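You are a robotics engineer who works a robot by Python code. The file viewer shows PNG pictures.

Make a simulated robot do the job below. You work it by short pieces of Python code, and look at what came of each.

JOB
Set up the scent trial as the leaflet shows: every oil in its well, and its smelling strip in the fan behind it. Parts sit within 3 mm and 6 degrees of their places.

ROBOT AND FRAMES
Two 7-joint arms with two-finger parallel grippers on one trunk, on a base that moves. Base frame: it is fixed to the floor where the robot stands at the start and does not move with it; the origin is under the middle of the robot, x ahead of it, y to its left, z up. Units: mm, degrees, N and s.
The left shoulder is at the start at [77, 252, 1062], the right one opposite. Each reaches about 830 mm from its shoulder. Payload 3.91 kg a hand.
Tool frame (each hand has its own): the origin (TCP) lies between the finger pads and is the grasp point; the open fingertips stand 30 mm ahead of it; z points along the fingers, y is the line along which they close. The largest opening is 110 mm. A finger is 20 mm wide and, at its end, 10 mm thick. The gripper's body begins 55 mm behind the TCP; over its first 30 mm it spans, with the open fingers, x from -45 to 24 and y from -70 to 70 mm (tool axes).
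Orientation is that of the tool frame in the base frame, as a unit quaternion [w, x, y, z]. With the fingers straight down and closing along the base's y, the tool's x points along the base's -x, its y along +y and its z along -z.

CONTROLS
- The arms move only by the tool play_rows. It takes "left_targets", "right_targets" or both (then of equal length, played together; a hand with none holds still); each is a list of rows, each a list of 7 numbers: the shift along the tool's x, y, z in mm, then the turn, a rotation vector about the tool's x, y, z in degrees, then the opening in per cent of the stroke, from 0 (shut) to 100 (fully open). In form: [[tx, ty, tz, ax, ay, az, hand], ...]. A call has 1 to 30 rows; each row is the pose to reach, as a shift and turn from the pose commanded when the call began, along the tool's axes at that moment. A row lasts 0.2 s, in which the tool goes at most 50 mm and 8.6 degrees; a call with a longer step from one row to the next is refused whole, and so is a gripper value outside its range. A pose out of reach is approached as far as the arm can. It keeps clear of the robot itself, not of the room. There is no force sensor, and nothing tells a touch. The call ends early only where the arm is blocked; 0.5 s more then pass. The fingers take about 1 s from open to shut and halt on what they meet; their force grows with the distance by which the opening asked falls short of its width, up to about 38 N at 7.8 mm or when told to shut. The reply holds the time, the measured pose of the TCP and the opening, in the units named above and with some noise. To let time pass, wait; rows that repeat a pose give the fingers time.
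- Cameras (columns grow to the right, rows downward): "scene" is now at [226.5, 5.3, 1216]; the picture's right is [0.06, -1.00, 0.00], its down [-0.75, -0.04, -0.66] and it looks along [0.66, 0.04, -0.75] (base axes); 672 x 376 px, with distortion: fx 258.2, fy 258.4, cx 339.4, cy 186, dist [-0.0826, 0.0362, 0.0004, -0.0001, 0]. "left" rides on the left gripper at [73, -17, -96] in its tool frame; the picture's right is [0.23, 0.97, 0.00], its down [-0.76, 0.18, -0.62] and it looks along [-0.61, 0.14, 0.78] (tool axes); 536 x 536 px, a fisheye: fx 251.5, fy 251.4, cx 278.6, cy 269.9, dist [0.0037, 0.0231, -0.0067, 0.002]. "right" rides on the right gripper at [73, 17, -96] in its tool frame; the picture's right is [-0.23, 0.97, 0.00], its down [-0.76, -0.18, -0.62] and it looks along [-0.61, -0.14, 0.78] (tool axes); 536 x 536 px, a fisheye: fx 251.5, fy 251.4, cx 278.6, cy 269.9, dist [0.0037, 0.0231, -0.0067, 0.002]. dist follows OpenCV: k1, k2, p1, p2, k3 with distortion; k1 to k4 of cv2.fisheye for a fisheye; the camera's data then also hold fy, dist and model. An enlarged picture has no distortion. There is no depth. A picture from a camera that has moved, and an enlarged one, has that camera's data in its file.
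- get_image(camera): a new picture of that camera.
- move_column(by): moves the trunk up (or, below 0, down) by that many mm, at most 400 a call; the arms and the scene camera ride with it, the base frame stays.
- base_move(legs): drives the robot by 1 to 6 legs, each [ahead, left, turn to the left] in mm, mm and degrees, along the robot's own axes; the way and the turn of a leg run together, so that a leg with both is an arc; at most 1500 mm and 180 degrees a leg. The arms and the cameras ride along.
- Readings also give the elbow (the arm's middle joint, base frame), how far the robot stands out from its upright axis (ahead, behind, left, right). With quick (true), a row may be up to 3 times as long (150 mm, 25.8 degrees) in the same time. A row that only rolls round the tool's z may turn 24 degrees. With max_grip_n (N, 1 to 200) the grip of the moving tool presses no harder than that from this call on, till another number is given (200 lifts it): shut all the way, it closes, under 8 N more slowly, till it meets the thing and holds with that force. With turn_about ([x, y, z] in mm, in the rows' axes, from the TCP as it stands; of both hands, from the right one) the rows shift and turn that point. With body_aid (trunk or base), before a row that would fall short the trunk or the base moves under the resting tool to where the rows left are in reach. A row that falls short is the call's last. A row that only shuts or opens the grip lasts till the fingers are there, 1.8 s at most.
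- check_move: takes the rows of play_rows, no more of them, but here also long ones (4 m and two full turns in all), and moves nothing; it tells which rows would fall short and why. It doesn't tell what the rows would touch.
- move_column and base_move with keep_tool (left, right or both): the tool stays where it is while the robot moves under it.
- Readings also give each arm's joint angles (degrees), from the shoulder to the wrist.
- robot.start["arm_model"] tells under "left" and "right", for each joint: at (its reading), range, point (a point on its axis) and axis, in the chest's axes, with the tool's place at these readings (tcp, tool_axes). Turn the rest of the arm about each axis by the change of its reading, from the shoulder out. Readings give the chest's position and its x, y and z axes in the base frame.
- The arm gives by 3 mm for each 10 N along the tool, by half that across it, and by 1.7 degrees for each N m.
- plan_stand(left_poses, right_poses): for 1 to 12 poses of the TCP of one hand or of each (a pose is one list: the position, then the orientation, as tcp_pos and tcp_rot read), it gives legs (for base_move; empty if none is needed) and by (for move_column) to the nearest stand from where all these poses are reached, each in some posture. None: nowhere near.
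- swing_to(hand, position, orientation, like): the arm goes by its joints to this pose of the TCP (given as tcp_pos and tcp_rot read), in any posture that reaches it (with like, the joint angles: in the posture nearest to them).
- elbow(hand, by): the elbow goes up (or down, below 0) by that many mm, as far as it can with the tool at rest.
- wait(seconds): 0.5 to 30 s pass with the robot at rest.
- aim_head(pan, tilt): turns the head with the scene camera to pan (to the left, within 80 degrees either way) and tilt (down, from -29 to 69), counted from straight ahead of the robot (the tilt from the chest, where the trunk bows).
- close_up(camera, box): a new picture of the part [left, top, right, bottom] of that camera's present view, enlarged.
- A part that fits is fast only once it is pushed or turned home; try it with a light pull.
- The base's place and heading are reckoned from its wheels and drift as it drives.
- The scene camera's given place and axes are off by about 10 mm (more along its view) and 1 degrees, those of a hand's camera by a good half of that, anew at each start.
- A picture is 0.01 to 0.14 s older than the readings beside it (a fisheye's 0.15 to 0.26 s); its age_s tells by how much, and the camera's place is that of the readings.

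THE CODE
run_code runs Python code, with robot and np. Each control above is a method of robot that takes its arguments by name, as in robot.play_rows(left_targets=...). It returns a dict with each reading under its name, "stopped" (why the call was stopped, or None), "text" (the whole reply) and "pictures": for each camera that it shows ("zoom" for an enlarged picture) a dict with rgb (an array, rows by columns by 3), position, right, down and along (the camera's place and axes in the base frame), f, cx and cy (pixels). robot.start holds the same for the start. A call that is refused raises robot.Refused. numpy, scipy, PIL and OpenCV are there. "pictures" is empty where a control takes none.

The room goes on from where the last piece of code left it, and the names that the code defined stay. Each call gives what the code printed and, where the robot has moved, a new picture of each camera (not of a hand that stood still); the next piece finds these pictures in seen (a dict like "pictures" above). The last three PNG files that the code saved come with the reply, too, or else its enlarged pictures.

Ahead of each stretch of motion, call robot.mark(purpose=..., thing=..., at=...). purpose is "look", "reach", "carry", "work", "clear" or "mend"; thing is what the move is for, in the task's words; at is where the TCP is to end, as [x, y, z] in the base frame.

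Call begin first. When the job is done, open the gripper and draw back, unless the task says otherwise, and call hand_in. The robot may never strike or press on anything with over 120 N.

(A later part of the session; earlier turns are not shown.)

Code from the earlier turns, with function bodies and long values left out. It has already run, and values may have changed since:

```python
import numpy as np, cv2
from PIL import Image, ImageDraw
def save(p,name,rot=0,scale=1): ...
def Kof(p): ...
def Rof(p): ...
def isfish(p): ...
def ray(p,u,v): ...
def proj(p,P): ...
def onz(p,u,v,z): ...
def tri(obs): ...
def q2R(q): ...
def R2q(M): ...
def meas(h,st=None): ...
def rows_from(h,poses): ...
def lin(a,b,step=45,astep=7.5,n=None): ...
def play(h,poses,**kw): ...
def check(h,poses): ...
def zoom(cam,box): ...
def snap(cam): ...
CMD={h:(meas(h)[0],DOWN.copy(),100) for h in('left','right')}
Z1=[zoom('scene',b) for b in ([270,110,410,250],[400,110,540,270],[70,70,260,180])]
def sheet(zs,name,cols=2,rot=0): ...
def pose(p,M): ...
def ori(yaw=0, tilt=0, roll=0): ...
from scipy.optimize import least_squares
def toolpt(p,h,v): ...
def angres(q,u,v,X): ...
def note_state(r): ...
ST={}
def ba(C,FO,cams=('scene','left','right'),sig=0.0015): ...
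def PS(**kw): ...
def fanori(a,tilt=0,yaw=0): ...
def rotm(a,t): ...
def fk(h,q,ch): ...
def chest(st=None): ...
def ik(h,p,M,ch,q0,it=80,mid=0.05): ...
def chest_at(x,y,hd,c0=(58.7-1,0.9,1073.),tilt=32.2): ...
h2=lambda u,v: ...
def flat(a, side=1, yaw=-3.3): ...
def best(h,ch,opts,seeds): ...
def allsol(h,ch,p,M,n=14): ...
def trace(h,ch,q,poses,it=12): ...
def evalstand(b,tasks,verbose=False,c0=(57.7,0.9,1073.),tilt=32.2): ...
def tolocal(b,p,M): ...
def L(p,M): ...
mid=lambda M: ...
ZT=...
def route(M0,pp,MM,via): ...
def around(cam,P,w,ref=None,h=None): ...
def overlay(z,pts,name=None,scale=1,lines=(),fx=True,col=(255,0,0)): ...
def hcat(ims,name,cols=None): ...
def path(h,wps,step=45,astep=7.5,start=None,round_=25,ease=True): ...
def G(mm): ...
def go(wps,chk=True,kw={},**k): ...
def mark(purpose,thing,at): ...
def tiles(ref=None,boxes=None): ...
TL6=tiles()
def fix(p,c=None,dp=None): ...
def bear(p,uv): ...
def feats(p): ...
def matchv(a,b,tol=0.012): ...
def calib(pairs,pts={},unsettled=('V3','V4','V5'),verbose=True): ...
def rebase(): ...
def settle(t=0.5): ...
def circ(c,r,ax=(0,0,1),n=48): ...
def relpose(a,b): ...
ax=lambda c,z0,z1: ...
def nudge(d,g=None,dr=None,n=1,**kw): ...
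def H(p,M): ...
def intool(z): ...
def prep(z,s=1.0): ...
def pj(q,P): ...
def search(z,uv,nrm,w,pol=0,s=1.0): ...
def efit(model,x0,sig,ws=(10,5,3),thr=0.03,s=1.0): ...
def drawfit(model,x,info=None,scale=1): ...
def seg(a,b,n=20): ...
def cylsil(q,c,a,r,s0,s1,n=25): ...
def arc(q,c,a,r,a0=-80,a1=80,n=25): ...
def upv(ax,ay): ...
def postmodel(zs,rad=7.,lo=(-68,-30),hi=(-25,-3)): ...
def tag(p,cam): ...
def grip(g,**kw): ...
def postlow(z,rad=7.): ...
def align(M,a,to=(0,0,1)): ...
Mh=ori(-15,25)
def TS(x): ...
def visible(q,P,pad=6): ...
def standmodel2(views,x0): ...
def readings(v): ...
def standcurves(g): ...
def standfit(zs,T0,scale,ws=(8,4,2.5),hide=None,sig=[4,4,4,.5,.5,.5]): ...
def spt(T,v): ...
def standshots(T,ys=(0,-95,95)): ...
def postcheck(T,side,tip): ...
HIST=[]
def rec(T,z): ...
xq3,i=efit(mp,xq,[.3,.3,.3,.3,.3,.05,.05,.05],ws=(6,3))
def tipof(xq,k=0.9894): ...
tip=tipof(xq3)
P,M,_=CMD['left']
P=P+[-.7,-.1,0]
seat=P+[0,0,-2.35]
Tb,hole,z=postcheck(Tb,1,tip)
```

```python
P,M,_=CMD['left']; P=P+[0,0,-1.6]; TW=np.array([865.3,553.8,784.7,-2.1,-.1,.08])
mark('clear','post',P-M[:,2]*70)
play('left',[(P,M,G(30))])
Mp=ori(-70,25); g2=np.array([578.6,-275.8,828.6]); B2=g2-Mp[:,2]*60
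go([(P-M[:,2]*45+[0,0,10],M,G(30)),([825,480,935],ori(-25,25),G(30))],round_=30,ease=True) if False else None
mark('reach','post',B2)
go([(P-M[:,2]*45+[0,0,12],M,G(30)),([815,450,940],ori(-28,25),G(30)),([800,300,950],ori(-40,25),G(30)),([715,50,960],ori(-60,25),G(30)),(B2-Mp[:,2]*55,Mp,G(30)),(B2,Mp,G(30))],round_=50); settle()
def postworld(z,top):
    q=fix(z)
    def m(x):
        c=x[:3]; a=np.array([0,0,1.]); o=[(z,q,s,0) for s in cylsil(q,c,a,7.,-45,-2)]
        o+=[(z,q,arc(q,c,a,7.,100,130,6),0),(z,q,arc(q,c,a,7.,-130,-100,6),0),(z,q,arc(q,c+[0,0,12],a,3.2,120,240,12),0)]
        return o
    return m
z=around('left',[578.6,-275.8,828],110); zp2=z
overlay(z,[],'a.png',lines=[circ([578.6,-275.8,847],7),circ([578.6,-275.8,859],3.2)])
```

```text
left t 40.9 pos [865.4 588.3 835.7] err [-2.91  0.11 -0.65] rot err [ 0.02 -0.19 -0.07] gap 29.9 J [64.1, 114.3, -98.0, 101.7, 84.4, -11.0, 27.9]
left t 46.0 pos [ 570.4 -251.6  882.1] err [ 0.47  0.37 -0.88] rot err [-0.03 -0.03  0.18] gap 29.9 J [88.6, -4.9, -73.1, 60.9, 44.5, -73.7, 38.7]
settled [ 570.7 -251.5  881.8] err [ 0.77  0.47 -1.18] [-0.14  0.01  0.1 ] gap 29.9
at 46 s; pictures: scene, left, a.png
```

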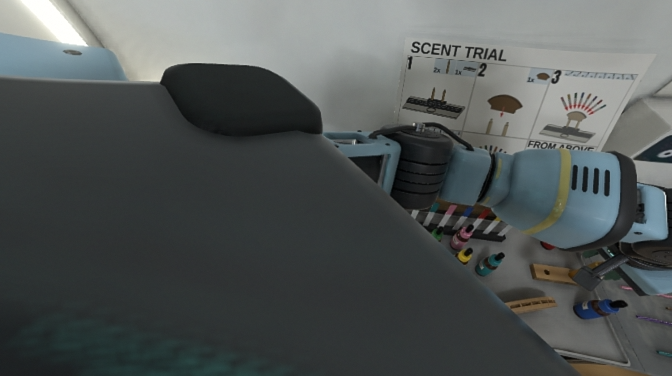

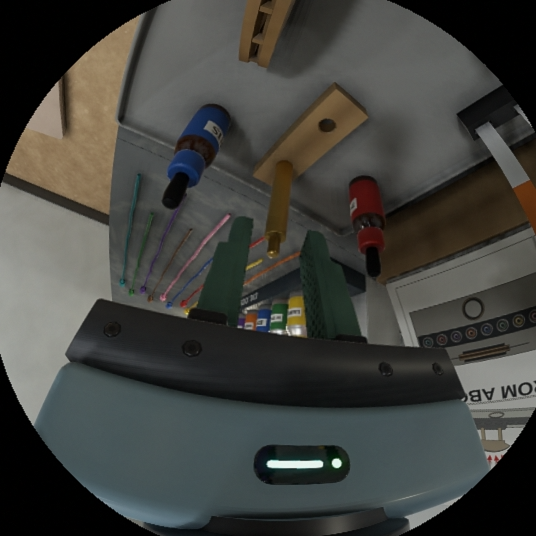

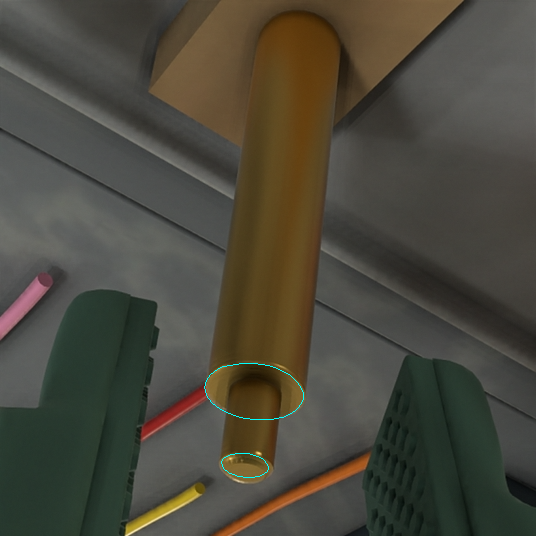

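```python
q=fix(z)
def m(x):
    c=x[:3]; a=np.array([0,0,1.]); return [(z,q,s,0) for s in cylsil(q,c,a,7.,-60,-2)]+[(z,q,arc(q,c,a,7.,100,130,6),0),(z,q,arc(q,c,a,7.,-130,-100,6),0)]
x,i=efit(m,[578.6,-275.8,847],[4,4,.4],ws=(6,3)); print(x,i['med'])
g2=np.array([x[0],x[1],x[2]-18.3]); mark('reach','post',g2)
go([(g2,Mp,G(24))],step=35); grip(0)
hole=spt(TW,[0,-35,0]); hov=hole+[0,0,10]-Mh@tip
mark('carry','post',hov)
go([(g2+[0,0,25],Mp,0)],step=20,chk=False,ease=False)
go([(g2+[0,5,125],Mp,0),([720,60,975],ori(-60,25),0),([805,300,960],ori(-38,25),0),([845,470,915],ori(-20,25),0),(hov+[0,0,20],Mh,0),(hov,Mh,0)],round_=50); settle()
Tb,hole,z=postcheck(TW,-1,tip)
mp=postlow(z); xq,i=efit(mp,xq3,[1,.3,1,.5,.5,.05,.05,.05],ws=(20,10,5,3)); print(xq,i['med'],tipof(xq)); hcat(drawfit(mp,xq),'b.png')
```

```text
[ 578.68 -275.4   846.74] 0.45037180679894695
left t 47.8 pos [ 578.3 -276.6  827.9] err [-0.38 -1.2  -0.54] rot err [-0.09 -0.27  0.32] gap 24.1 J [86.5, -12.8, -73.2, 41.2, 43.7, -62.9, 31.2]
left t 48.4 pos [ 578.2 -276.6  827.9] err [-0.48 -1.2  -0.54] rot err [-0.09 -0.27  0.32] gap 13.0 J [86.5, -12.8, -73.2, 41.2, 43.7, -62.9, 31.2]
left t 49.3 pos [ 577.7 -275.4  853.1] err [-0.98 -0.   -0.34] rot err [-0.09 -0.27  0.32] gap 13.0 J [88.0, -11.2, -72.1, 46.0, 43.9, -66.9, 32.5]
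left t 54.3 pos [865.2 520.5 857.7] err [-0.41  2.32 -0.76] rot err [ 0.27  0.03 -0.01] gap 12.9 J [63.7, 113.9, -89.0, 110.8, 64.2, -22.4, 51.7]
settled [865.1 520.2 857.9] err [-0.51  2.02 -0.56] [ 0.27  0.03 -0.01] gap 12.9
[865.17 551.45 783.14  -2.06  -1.73   0.92] 0.7933767036459558 462 hole - tip [ -0.1   -2.35 -12.1 ]
[ -8.23  -0.11 -17.32  -0.51  -0.49  71.27  12.01   5.08] 0.30358377036451123 [26.83  0.38 56.84]
at 55 s; pictures: scene, left, a.png, b.png
```

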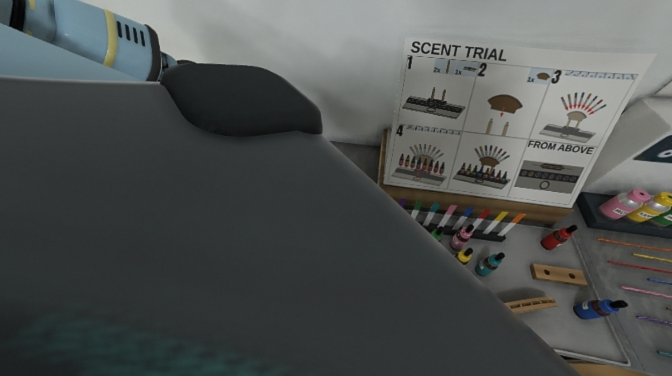

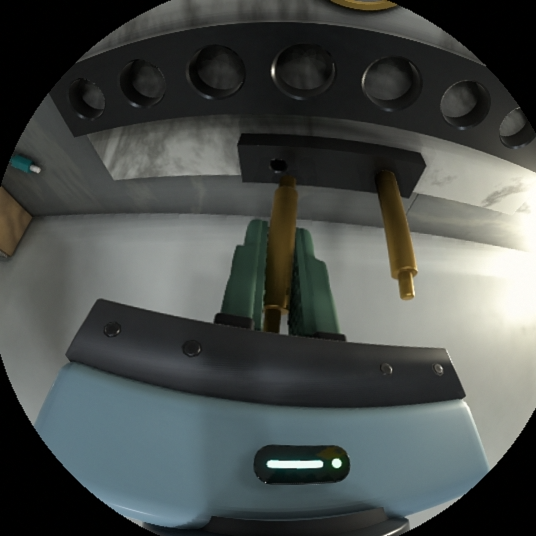

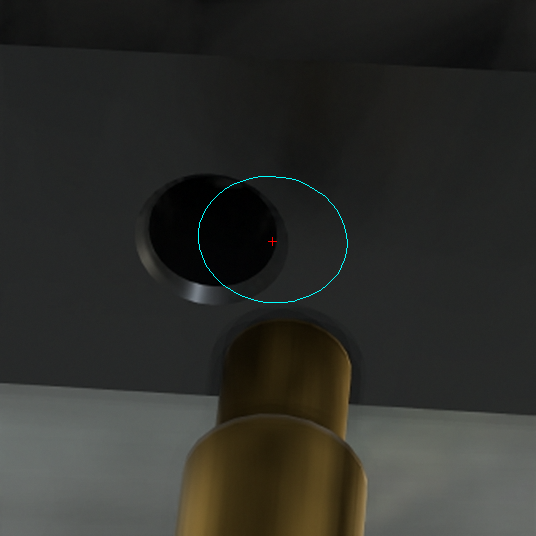

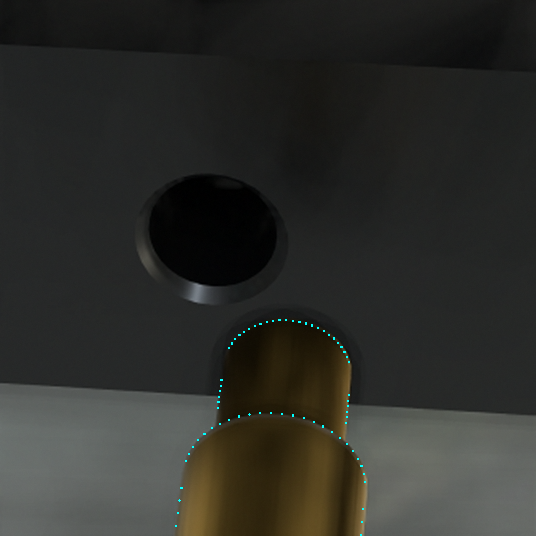

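```python
def gradf(z,s):
    k='gr%g'%s
    if k not in z:
        g=prep(z,s); z[k]=(np.gradient(g,axis=1),np.gradient(g,axis=0))
    return z[k]
def coarse(curves,rng=(9,9,5),step=1.0,s=2.0,cap=0.04,axes=np.eye(3)):
    """best shift of a set of curves (z,q,P,pol)"""
    gs=np.stack(np.meshgrid(*[np.arange(-r,r+.01,step) if r else [0.] for r in rng],indexing='ij'),-1).reshape(-1,3)@axes; sc=np.zeros(len(gs))
    for z,q,P,_ in curves:
        uv=pj(q,P); t=np.gradient(uv,axis=0); t/=np.linalg.norm(t,axis=1)[:,None]+1e-9; n=np.c_[t[:,1],-t[:,0]]; gx,gy=gradf(z,s)
        U=np.rint(pj(q,P[None]+gs[:,None])).astype(int); H_,W_=gx.shape[:2]; ok=(U[...,0]>=0)&(U[...,0]<W_)&(U[...,1]>=0)&(U[...,1]<H_); u=np.clip(U[...,0],0,W_-1); v=np.clip(U[...,1],0,H_-1)
        m=np.linalg.norm(gx[v,u]*n[None,:,0,None]+gy[v,u]*n[None,:,1,None],axis=2); sc+=(np.minimum(m,cap)*ok).sum(1)
    return gs[sc.argmax()]
standfit0=standfit
def standfit(zs,T0,scale=1.0,hide=None,rng=(9,9,5),**k):
    T0=np.array(T0,float); x,i,m=standfit0(zs,T0,scale,ws=(2,),hide=hide); T0[:3]+=coarse(m(T0),rng)
    return standfit0(zs,T0,scale,hide=hide,**k)
tip=tipof(xq)
Tb,hole,z=postcheck(TW,-1,tip); rec(Tb,z); print(readings(z),ST['chest position'],ST['robot x, y, heading'])
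```

```text
[863.68 546.62 784.69  -2.69  -0.22  -0.16] 0.22965612298983568 638 hole - tip [ -3.38  -6.96 -10.83]
[[-0.51  2.02 -0.56  0.27  0.03 -0.01]
 [-0.4   3.47 -1.93  0.23  0.14  0.08]
 [ 0.22  3.48  0.17  0.34  0.1   0.01]] [241.7, 221.0, 1183.7] [217.0, 244.7, -45.9]
at 55 s; pictures: a.png
```

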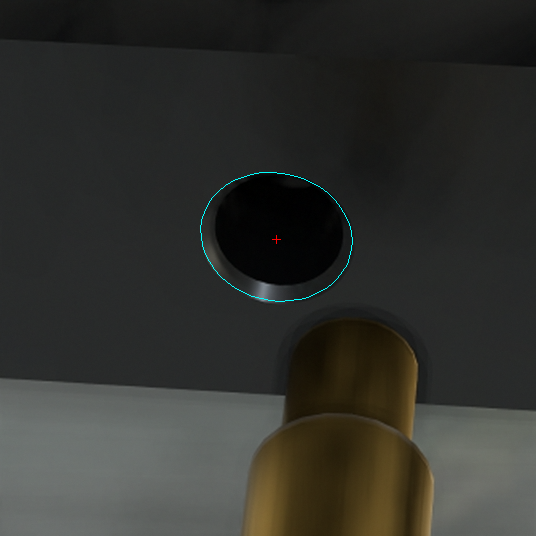

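```python
P,M,_=CMD['left']; d=hole-(P+M@tip)+[0.5,0,4]; mark('carry','post',P+d)
nudge(d,n=2); settle(); Tb,hole,z=postcheck(Tb,-1,tip); rec(Tb,z)
```

```text
left t 55.7 pos [862.3 513.  852.2] err [-0.43  1.78  0.56] rot err [-0.2   0.09  0.  ] gap 12.9 J [65.1, 112.9, -90.3, 111.5, 60.4, -22.8, 55.4]
settled [862.3 513.3 852.2] err [-0.43  2.08  0.56] [-0.2   0.09  0.  ] gap 12.9
[864.09 548.1  784.93  -2.65  -0.2    0.34] 0.26817035319862964 622 hole - tip [-0.07  1.48 -4.06]
at 56 s; pictures: scene, left, a.png
```

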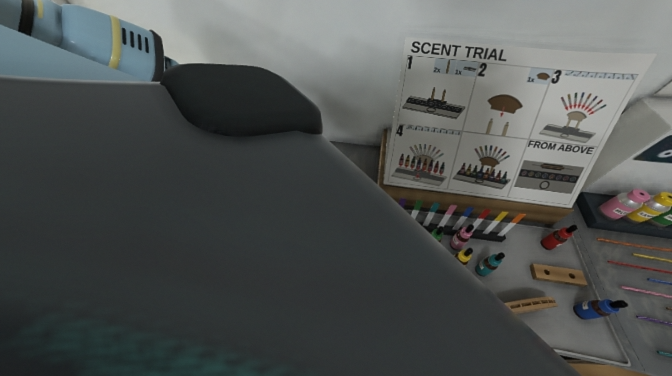

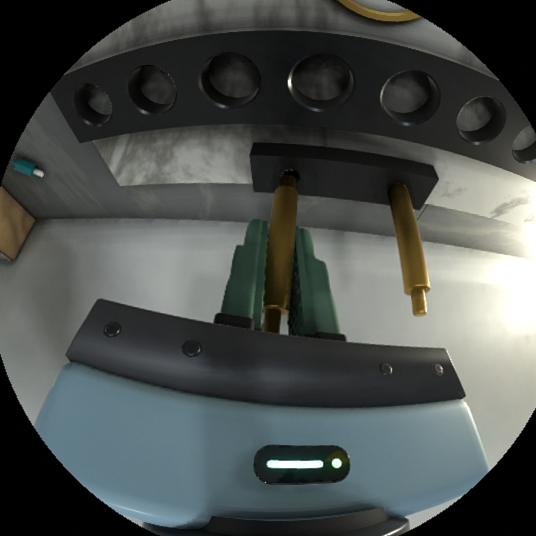

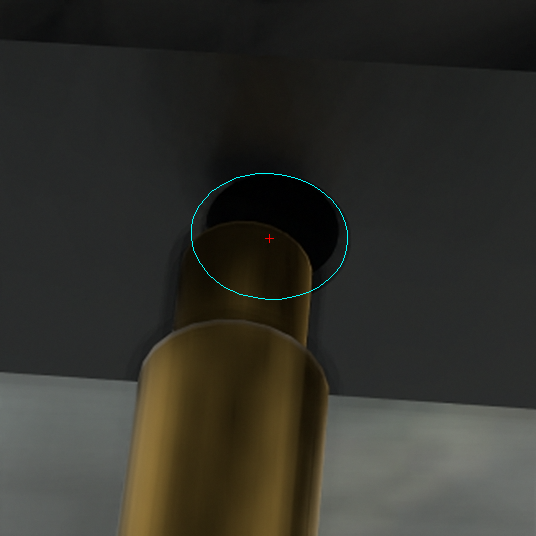

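```python
P,M,_=CMD['left']; d=np.array([0.5,1.4,0]); mark('carry','post',P+d+[0,0,-10])
play('left',[(P+d+[0,0,-dz],M,0) for dz in(1,4,7,10)]); settle()
Tb,hole,z=postcheck(Tb,-1,tip); rec(Tb,z)
```

```text
left t 57.2 pos [861.2 514.2 846.7] err [-2.03  1.58  5.06] rot err [-0.11 -0.14  0.03] gap 12.9 J [65.4, 112.3, -91.3, 111.1, 58.8, -22.4, 56.7]
settled [861.2 514.2 846.8] err [-2.03  1.58  5.16] [-0.11 -0.14  0.03] gap 12.9
[865.39 548.85 779.24  -2.71  -0.05   0.31] 0.25383292168960353 567 hole - tip [0.7  0.82 0.27]
at 58 s; pictures: scene, left, a.png
```

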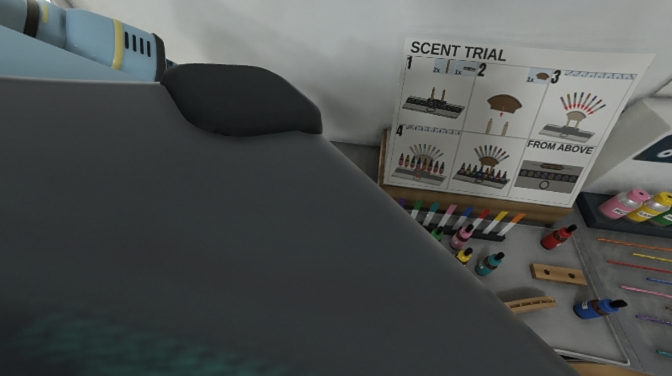

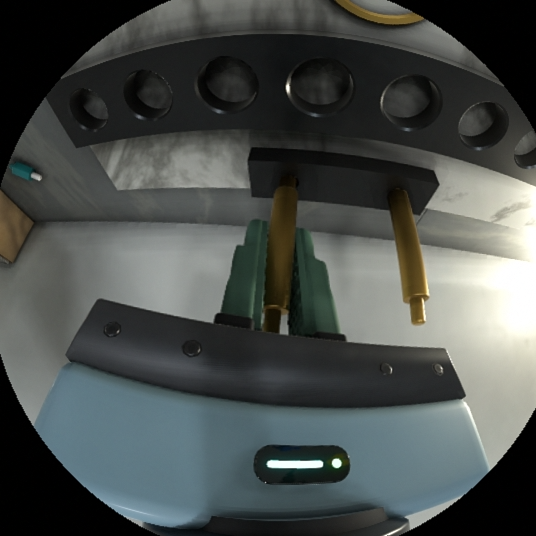

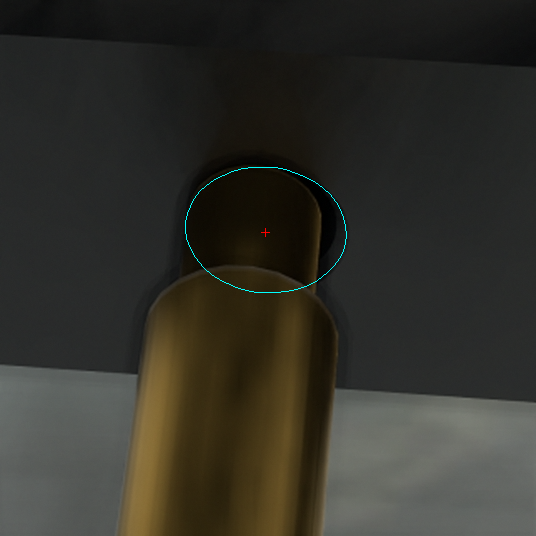

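```python
P,M,_=CMD['left']; d=np.array([1.3,0.9,0]); mark('mend','post',P+d)
play('left',[(P+d+[0,0,dz],M,0) for dz in(4.5,4.5,2,-1)]); settle()
Tb,hole,z=postcheck(Tb+[0,0,4,0,0,0],-1,tip); rec(Tb,z)
```

```text
left t 58.9 pos [863.8 514.3 842.5] err [-0.73  0.78  1.86] rot err [-0.21 -0.02  0.01] gap 12.9 J [65.4, 111.6, -91.8, 110.3, 58.2, -22.0, 57.1]
settled [863.8 514.3 842.6] err [-0.73  0.78  1.96] [-0.19 -0.02 -0.1 ] gap 12.9
[864.74 548.92 784.14  -2.66  -0.19   0.29] 0.247874436490097 547 hole - tip [-1.23 -0.01  6.17]
at 59 s; pictures: scene, left, a.png
```

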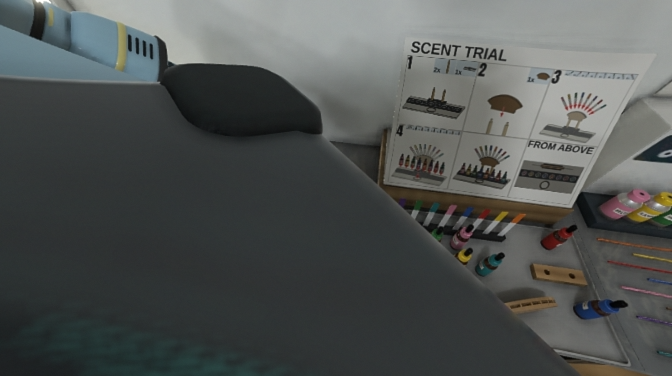

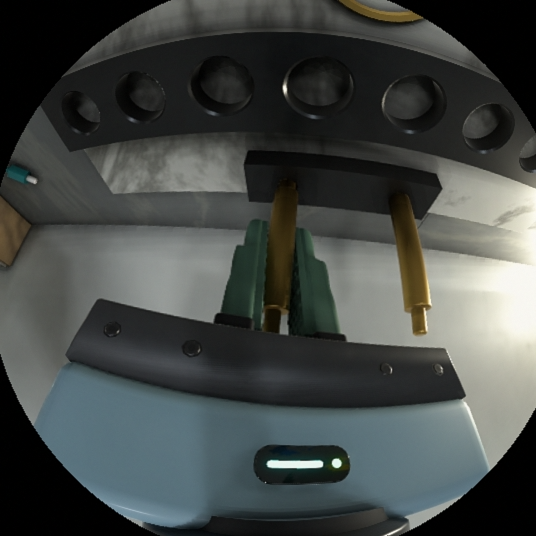

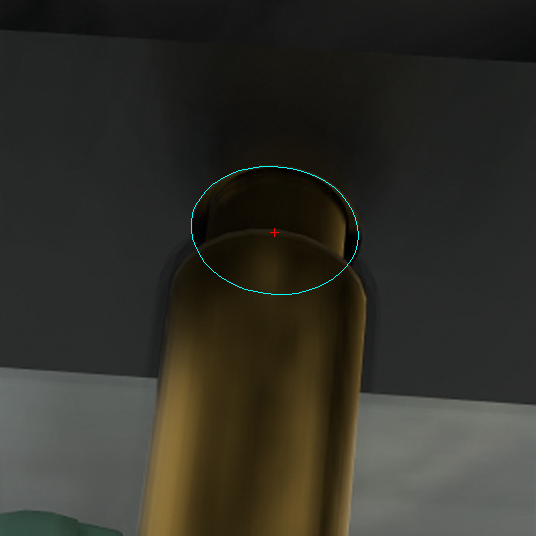

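```python
P,M,_=CMD['left']; seat=P+[-0.2,0,-5.45]; mark('work','post',seat)
play('left',[(seat+[0,0,dz],M,0) for dz in(1,-4,-8.5,-11.5,-11.5,-5,1.6)]); settle(0.6)
Tb,hole,z=postcheck(Tb+[0,0,1,0,0,0],-1,tip); rec(Tb,z)
```

```text
left t 61.0 pos [862.4 513.9 834.7] err [-1.93  0.38 -2.09] rot err [-0.09 -0.15 -0.08] gap 12.9 J [65.9, 110.8, -92.9, 110.0, 55.8, -21.7, 59.2]
settled [862.9 514.1 836.3] err [-1.43  0.58 -0.49] [-0.11 -0.14  0.03] gap 12.9
[864.27 548.88 787.03  -2.67   0.01   0.24] 0.22764357256896497 507 hole - tip [-1.5  -0.05 12.96]
at 62 s; pictures: scene, left, a.png
```

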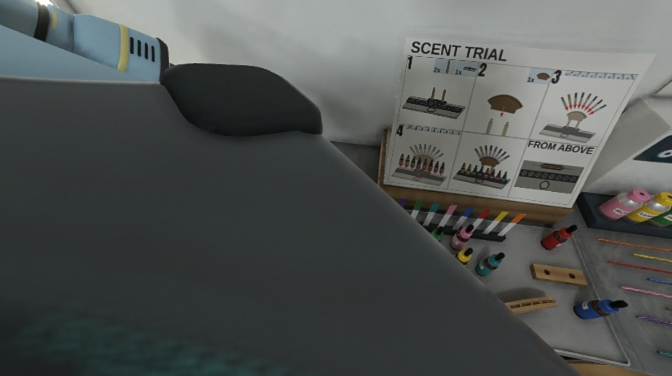

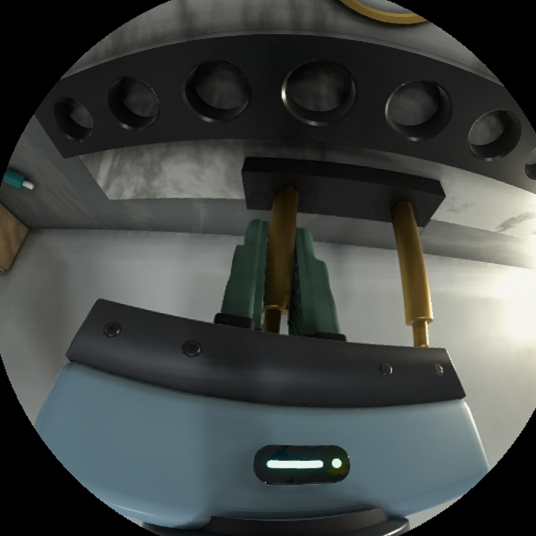

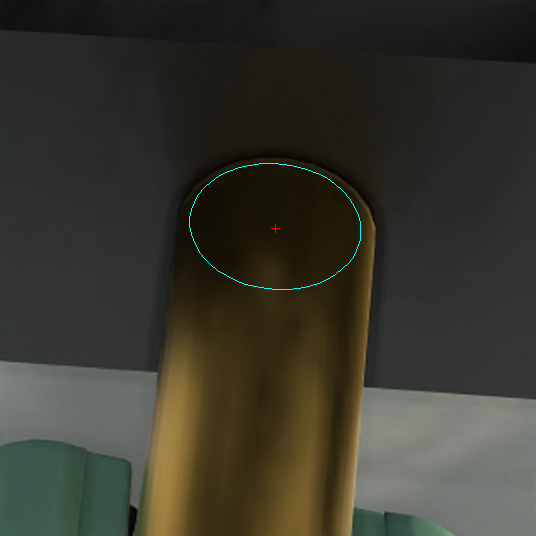

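```python
V10=snap('scene'); zf1=around('scene',[508,-150,790],130,V10)
hcat([overlay(zf1,[],scale=1.5),overlay(Z1[1],[],scale=1.5).crop((150,250,600,500)).resize((900,500),Image.LANCZOS)],'a.png')
hcat([overlay(ZT[3],[],scale=3).crop((1000,650,1608,1200)),overlay(TL6[1],[]),overlay(Z1[0],[],scale=2).crop((900,440,1344,700))],'b.png')
```

```text
at 62 s; pictures: b.png
```

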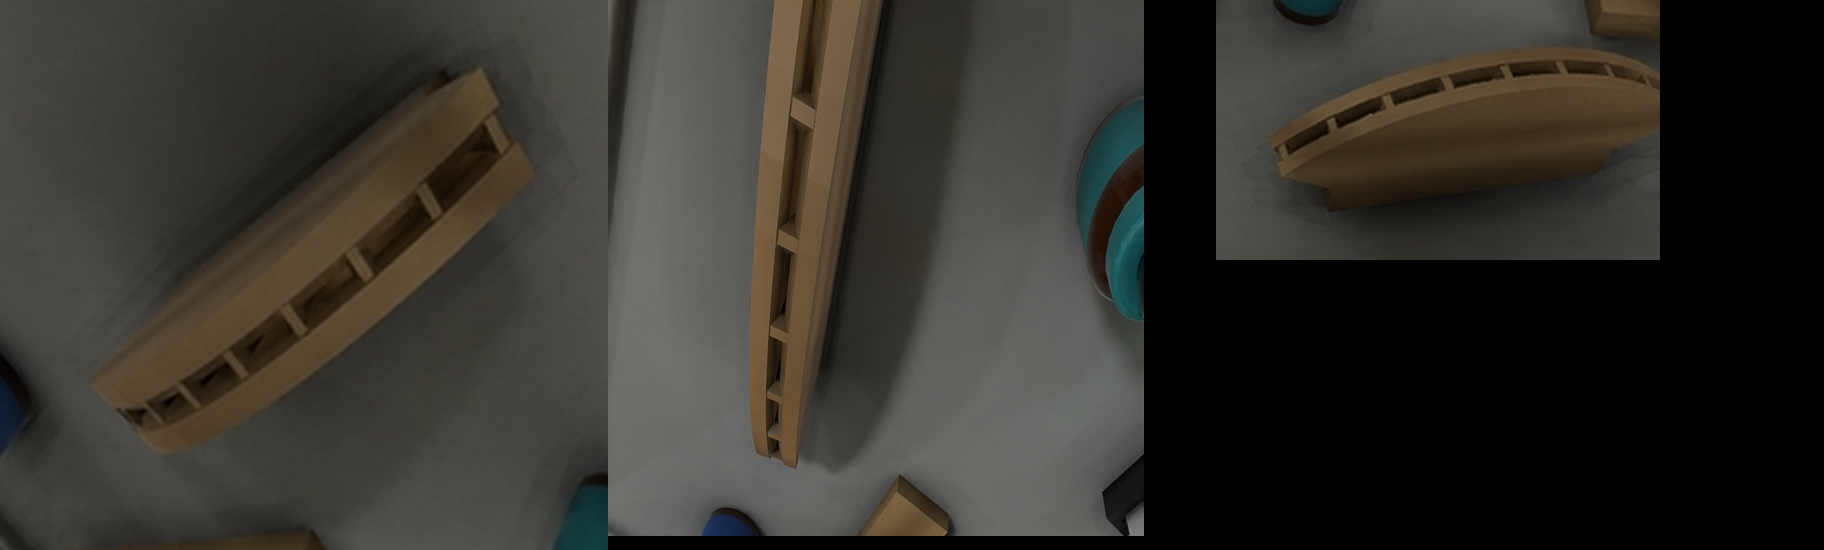

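```python
def old_(z): 
    z=dict(z); z.pop('pose',None); return fix(z)
FL=tri([(old_(Z1[0]),480.5,303),(old_(ZT[3]),493.7,239)]); BL=tri([(old_(Z1[0]),477,288.5),(old_(ZT[3]),510.7,274.7)]); FR=tri([(old_(Z1[1]),327,240),(old_(ZT[3]),363.3,344.3)])
print(FL,BL,FR,onz(old_(Z1[0]),507.5,325,762),onz(old_(Z1[0]),640.5,306.5,762))
print('now', onz(fix(TL6[1]),190,467,FR[0][2]),onz(fix(TL6[1]),151,452,FR[0][2]))
d=FL[0]-FR[0]; print(np.degrees(np.arctan2(d[1],d[0]))-90,np.linalg.norm(d))
overlay(zf1,[FL[0],BL[0],FR[0]],'a.png',scale=1.5)
```

```text
(array([476.05, -69.91, 798.32]), [0.1, 0.1]) (array([493.65, -70.64, 788.73]), [0.5, 0.5]) (array([ 508.38, -212.84,  793.3 ]), [0.2, 0.2]) [481.11 -94.98 762.  ] [ 501.65 -192.09  762.  ]
now [ 524.91 -205.71  793.3 ] [ 509.73 -209.53  793.3 ]
12.746223554519432 146.6278012481691
at 62 s; pictures: a.png
```

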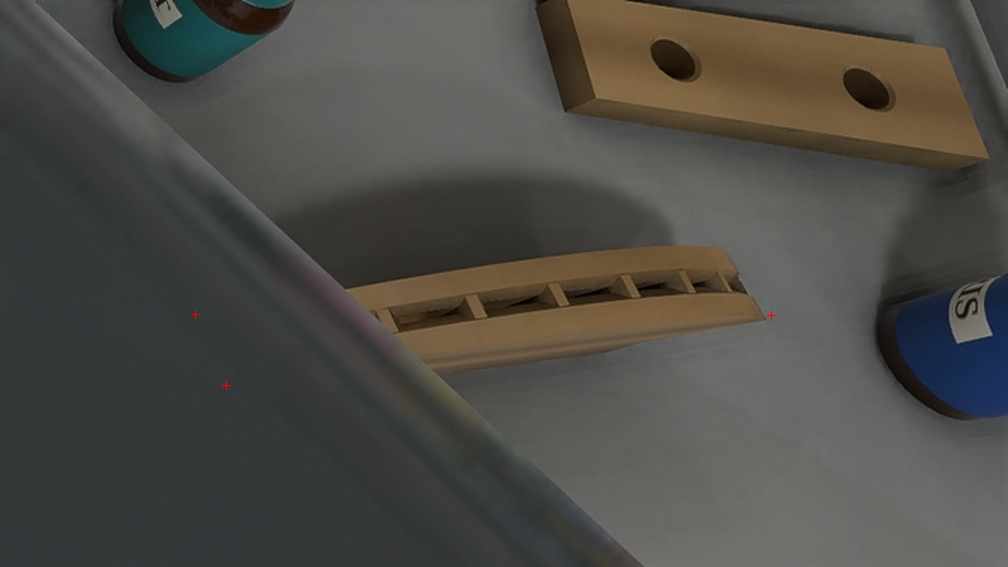

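```python
P,M,_=CMD['left']; P=P+[0,0,-2.0]; TW=np.array([864.3,549.5,784.8,-2.6,-.1,.2])
mark('clear','post',P-M[:,2]*45+[0,0,12])
play('left',[(P,M,G(30))])
Mf=flat(0,-1,12.7); hf=np.array([502,-136.5,885.])
mark('reach','fan',hf)
go([(P-M[:,2]*45+[0,0,12],M,G(30)),([820,420,935],ori(-30,22),G(32)),([790,270,945],ori(-45,15),G(34)),([660,30,945],ori(-65,5),G(36)),(hf+[10,10,35],Mf,G(38)),(hf,Mf,G(38))],round_=50); settle()
V11=snap('left'); Zf1=[around('left',[490,-85,805],110,V11),around('left',[508,-165,815],110,V11)]
sheet(Zf1,'a.png')
```

```text
left t 62.5 pos [862.9 513.1 836.1] err [-1.43 -0.42  1.31] rot err [-0.11 -0.14  0.03] gap 30.1 J [65.9, 110.8, -92.9, 109.9, 55.7, -21.6, 59.3]
left t 67.1 pos [ 503.3 -139.5  886. ] err [ 1.3 -3.   1. ] rot err [ 0.36 -0.29  0.21] gap 37.9 J [90.6, -0.1, -78.5, 77.5, 65.8, -96.0, 42.6]
settled [ 503.3 -139.5  886.1] err [ 1.3 -3.   1.1] [ 0.18 -0.14  0.21] gap 37.9
at 68 s; pictures: scene, left, a.png
```

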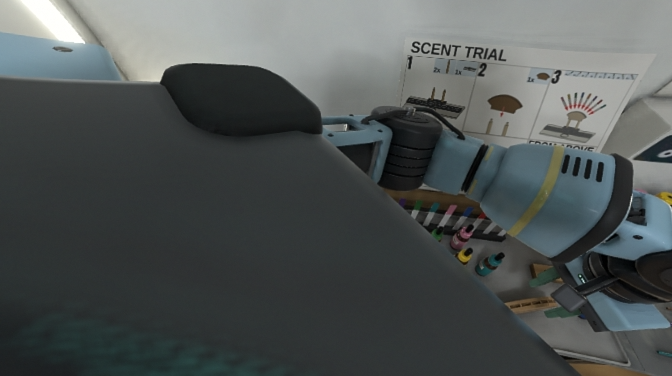

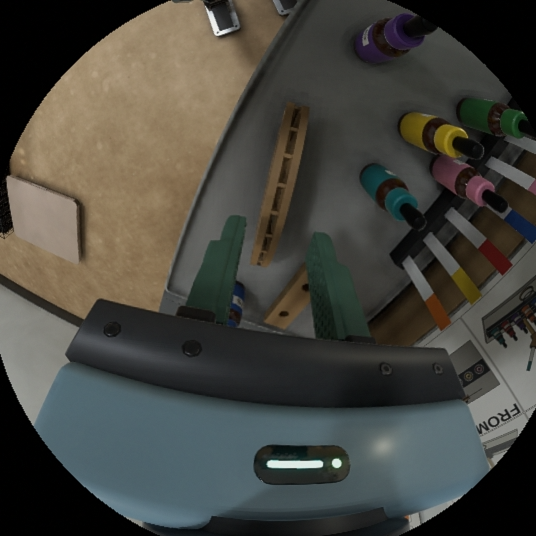

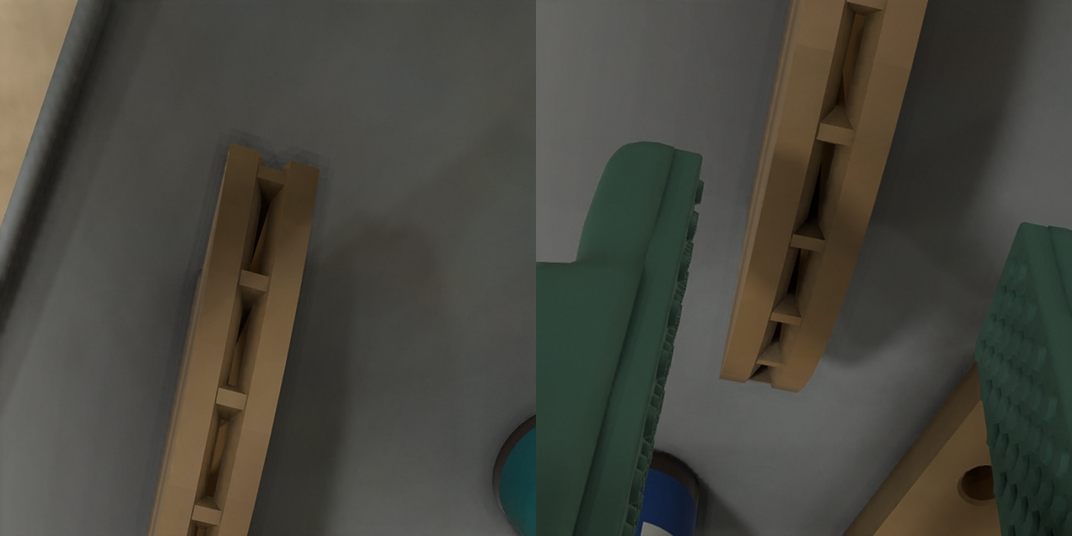

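```python
q=fix(Zf1[0]); q1=fix(Zf1[1])
# intersect picked points with the fan's middle plane offset by the plate faces
nrm=np.array([np.cos(np.radians(12.7)),np.sin(np.radians(12.7)),0])
def fancurves(g,half=None):
    Rr,T,w,D,t,E,dr=g; cs={}
    def pt(a,n,r=Rr): a=np.radians(np.atleast_1d(a)); return np.c_[np.full(len(a),n,float),r*np.sin(a),r*np.cos(a)-Rr]
    for s in(-1,1):
        for k in range(-4,4):
            cs['o',s,k]=pt(np.linspace(k*D,(k+1)*D,7)[:-1]+D/12,s*T/2)
            cs['i',s,k]=pt(np.linspace(k*D+3,(k+1)*D-3,5),s*w/2)
        for e in(-1,1): cs['e',s,e]=seg(pt(e*E,s*(w/2+.8))[0],pt(e*E,s*(T/2-.8))[0],6)
    for k in range(-4,5):
        for s in(-1,1):
            a=k*D+s*np.degrees(t/2/Rr); cs['d',s,k]=seg(pt(a,-w/2+.9,Rr-dr)[0],pt(a,w/2-.9,Rr-dr)[0],5)
    return cs
def raysurf(q,u,v,z): return onz(q,u,v,z)
print('tips',onz(q,229,144,793),onz(q,319,170,793),onz(q1,720-536,378,793),onz(q1,798-536,391,793))
GF=np.array([97.5,16,5,12,3,49,0.5]); TF=np.array([502,-136.5,826,12.7,0,0])
def fanmodel(zs,g,T): 
    o,M=TS(T); return [(z,fix(z),o+P@M.T,0) for z in zs for P in fancurves(g).values()]
hcat(drawfit(lambda x:fanmodel(Zf1,GF,x),TF),'a.png')
```

```text
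tips [475.45 -66.4  793.  ] [491.22 -62.76 793.  ] [ 507.36 -207.13  793.  ] [ 522.86 -203.37  793.  ]
at 68 s; pictures: a.png
```

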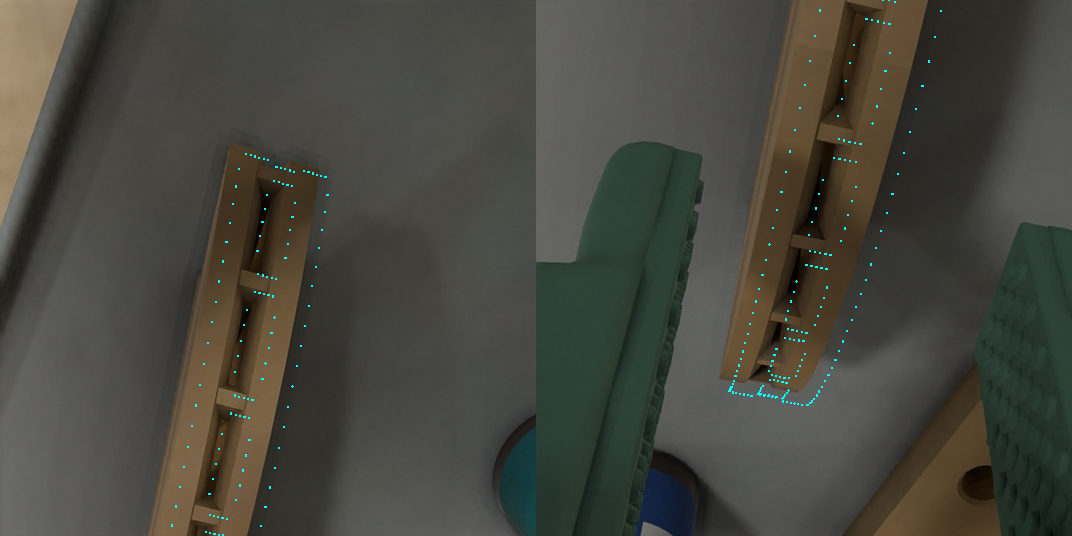

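```python
obs=[(0,4,272,175),(0,3,255,281),(0,2,231,398),(0,1,207,514),(1,0,300,131),(1,-1,273,241),(1,-2,251,315),(1,-3,234,361)]
tp=[(0,-1,1,229,144),(0,1,1,319,170),(1,-1,-1,184,378),(1,1,-1,262,391)]
def fpt(g,a,n,dr=0): a=np.radians(a); return np.array([n,(g[0]-dr)*np.sin(a),(g[0]-dr)*np.cos(a)-g[0]])
def f(x):
    g=x[:7]; o,M=TS(x[7:]); r=[]
    for i,k,u,v in obs: r+=list(pj(fix(Zf1[i]),o+M@fpt(g,k*g[3],0,g[6]))-[u,v])
    for i,s,e,u,v in tp: r+=list(pj(fix(Zf1[i]),o+M@fpt(g,e*g[5],s*g[1]/2))-[u,v])
    return np.r_[r,(x-np.r_[GF,TF])/[10,.05,1,2,1,5,.5,9,9,9,3,.3,.3]]
s=least_squares(f,np.r_[GF,TF]); print(s.x,np.abs(s.fun).max())
def fanm(zs,x0,hide=None,free=True):
    Q=[fix(z) for z in zs]; g0=x0[:7]; o,M=TS(x0[7:]); sel=[]
    for z,q in zip(zs,Q):
        for k,P in fancurves(g0).items():
            W=o+P@M.T; v=visible(q,W)
            if k[0]=='o' and (q['position']-o)@M[:,0]*k[1]>g0[1]/2: continue
            if hide is not None: v&=~hide(k,z,q,W)
            nr=(W-(o-M[:,2]*g0[0])); nr/=np.linalg.norm(nr,axis=1)[:,None]; d=q['position']-W; d/=np.linalg.norm(d,axis=1)[:,None]
            v&=(nr*d).sum(1)>(0.35 if k[0]=='d' else 0.1)
            if v.sum()>=4: sel.append((z,q,k,v))
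    def m(x):
        cs=fancurves(x[:7]); o,M=TS(x[7:]); return [(z,q,o+cs[k][v]@M.T,0) for z,q,k,v in sel]
    return m
m=fanm(Zf1,s.x); x,i=efit(m,s.x,[10,.02,1,2,1,5,.5,9,9,9,3,.3,.3],ws=(4,3,2)); print(x,i['med'],i['sd'],'half width',x[0]*np.sin(np.radians(x[5])))
xf1=x.copy(); hcat(drawfit(m,x,scale=1.5),'a.png')
```

```text
[  94.77   16.      5.     11.83    3.     49.09    0.64  499.17 -134.29  826.66   12.65    0.16   -0.26] 1.279942891398747
[  93.61   16.      5.54   12.      2.6    50.1     0.44  499.   -134.31  827.37   12.58    0.16   -0.26] 0.0736724576435264 [0.56 0.02 0.04 0.05 0.04 0.25 0.29 0.11 0.26 0.48 0.03 0.11 0.07] half width 71.81431291513498
at 68 s; pictures: a.png
```

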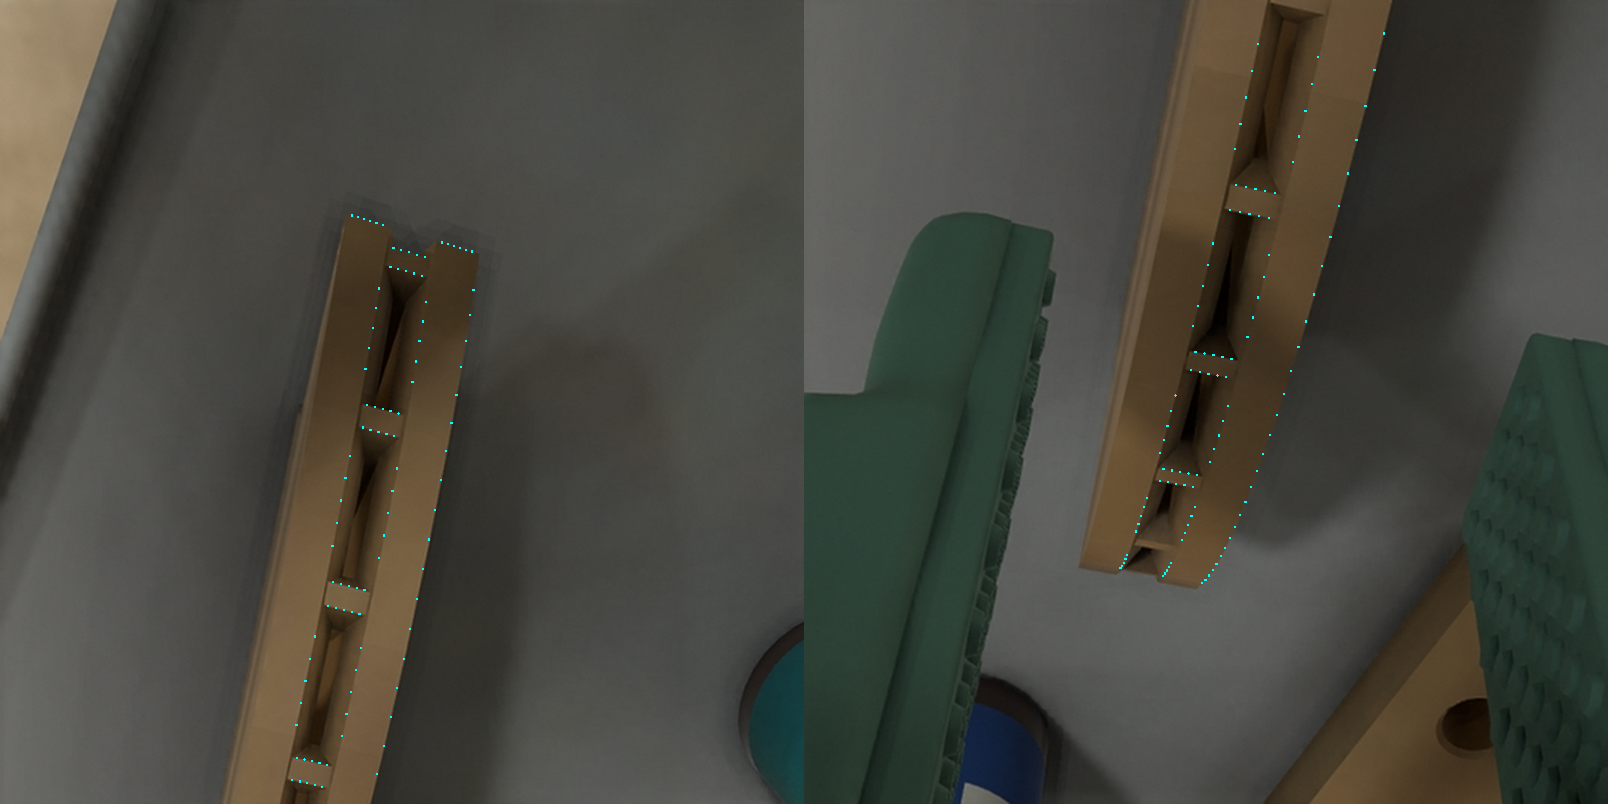

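```python
Mf=flat(0,-1,xf1[10]); gf=np.array([xf1[7],xf1[8],xf1[9]+3]); mark('reach','fan',gf)
go([(gf+[0,0,32],Mf,G(32)),(gf,Mf,G(28))],step=30,round_=10); settle()
def fingerhide(k,z,q,W):
    P,M=z['pose']; g=z['st']['left_finger_gap']/2; o=M.T@(q['position']-P); T=(W-P)@M; h=np.zeros(len(W),bool)
    for t in np.linspace(0.3,0.995,60):
        X=o+(T-o)*t; ay=np.abs(X[:,1])
        h|=(np.abs(X[:,0])<11.5)&(X[:,2]<31.5)&(ay>g-1.5)&(ay<g+16)
        h|=(np.abs(X[:,0])<25)&(X[:,2]<-52)&(ay<60)
    return h
def fanshots(T):
    ref=snap('left'); return [around('left',spt(T,[0,v,w]),120,ref) for v,w in((56,-18),(15,-2))]
Zf2=fanshots(xf1[7:]); m=fanm(Zf2,xf1,fingerhide); x0=xf1.copy(); x0[7:10]+=coarse(m(x0),(4,4,3),0.5)
m=fanm(Zf2,x0,fingerhide); x,i=efit(m,x0,[.01,.01,.1,.01,.1,.1,.2,9,9,9,3,.3,.3],ws=(5,3,2)); print(x,i['med'],i['sd']); xf2=x.copy()
P,M,_=CMD['left']; print('fan top in tool',M.T@(x[7:10]-P)); hcat(drawfit(m,x),'a.png')
```

```text
left t 69.1 pos [ 499.2 -135.3  829.7] err [ 0.2  -0.99 -0.67] rot err [ 0.27 -0.22  0.17] gap 27.8 J [86.5, -0.3, -82.4, 74.6, 62.8, -90.4, 41.5]
settled [ 499.3 -135.3  829.8] err [ 0.3  -0.99 -0.57] [ 0.27 -0.22  0.17] gap 27.8
[  93.61   16.      5.57   12.      2.58   50.11    0.41  500.5  -136.22  827.95   12.69    0.17   -0.35] 0.0763799660741478 [0.01 0.01 0.03 0.01 0.02 0.07 0.1  0.06 0.07 0.19 0.05 0.14 0.06]
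fan top in tool [-2.19  1.05  2.43]
at 70 s; pictures: scene, left, a.png
```

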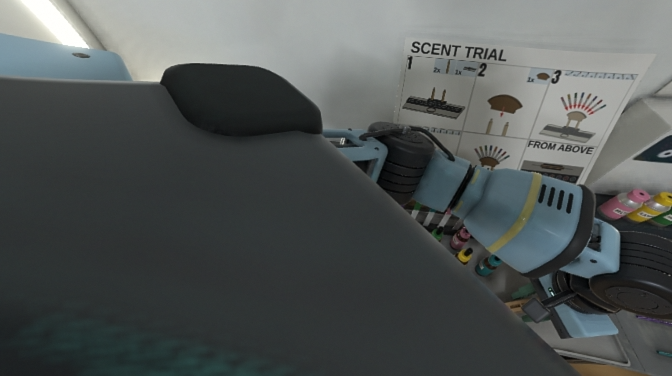

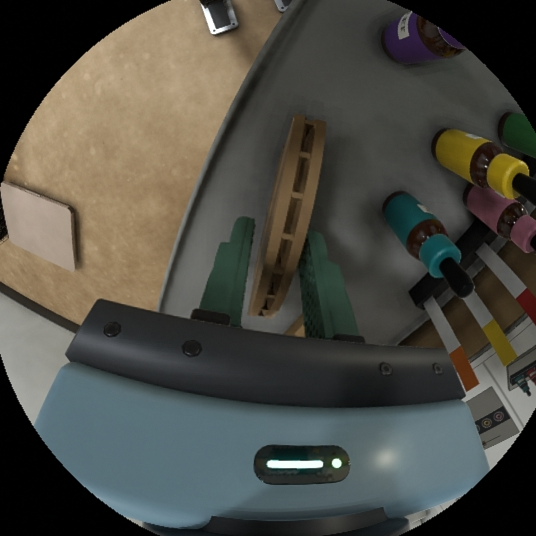

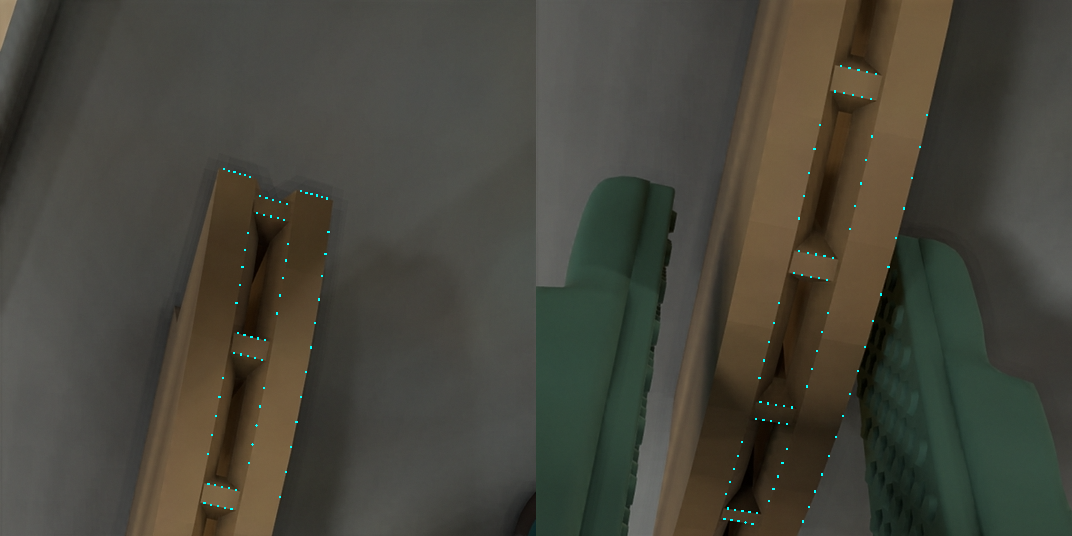

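```python
P,M,_=CMD['left']; mark('reach','fan',P+M@[0,1,0]); nudge(M@[0,1.0,0],0); grip(0)
GFn=xf2[:7].copy()
Ms=flat(0,-1,TW[3]); top=spt(TW,[0,0,72+12+66+12]); hov=top-Ms@[-2.2,0,2.4]; print(hov)
mark('carry','fan',hov)
P=CMD['left'][0]
go([(P+[0,0,60],M,0),(P+[25,30,135],M,0),([680,60,985],flat(0,-1,6),0),([810,290,985],flat(0,-1,0),0),(hov+[-8,-60,25],Ms,0),(hov,Ms,0)],round_=50); settle()
V12=snap('left'); save(V12,'a.png',scale=2)
```

```text
left t 70.1 pos [ 499.5 -135.3  829.8] err [-0.48 -1.21 -0.57] rot err [ 0.27 -0.22  0.17] gap 15.4 J [86.6, -0.3, -82.4, 74.6, 62.8, -90.4, 41.4]
left t 70.4 pos [ 499.5 -135.3  829.8] err [-0.48 -1.21 -0.57] rot err [ 0.27 -0.22  0.17] gap 15.4 J [86.6, -0.3, -82.4, 74.6, 62.8, -90.4, 41.5]
[864.12 551.13 949.2 ]
left t 75.4 pos [861.3 550.  953.2] err [-2.82 -1.13  4.  ] rot err [ 0.08 -0.08  0.17] gap 15.4 J [89.9, 114.5, -83.1, 99.8, 97.0, -74.5, -61.8]
settled [861.2 549.9 953.3] err [-2.92 -1.23  4.1 ] [ 0.08 -0.08  0.17] gap 15.4
at 76 s; pictures: scene, left, a.png
```

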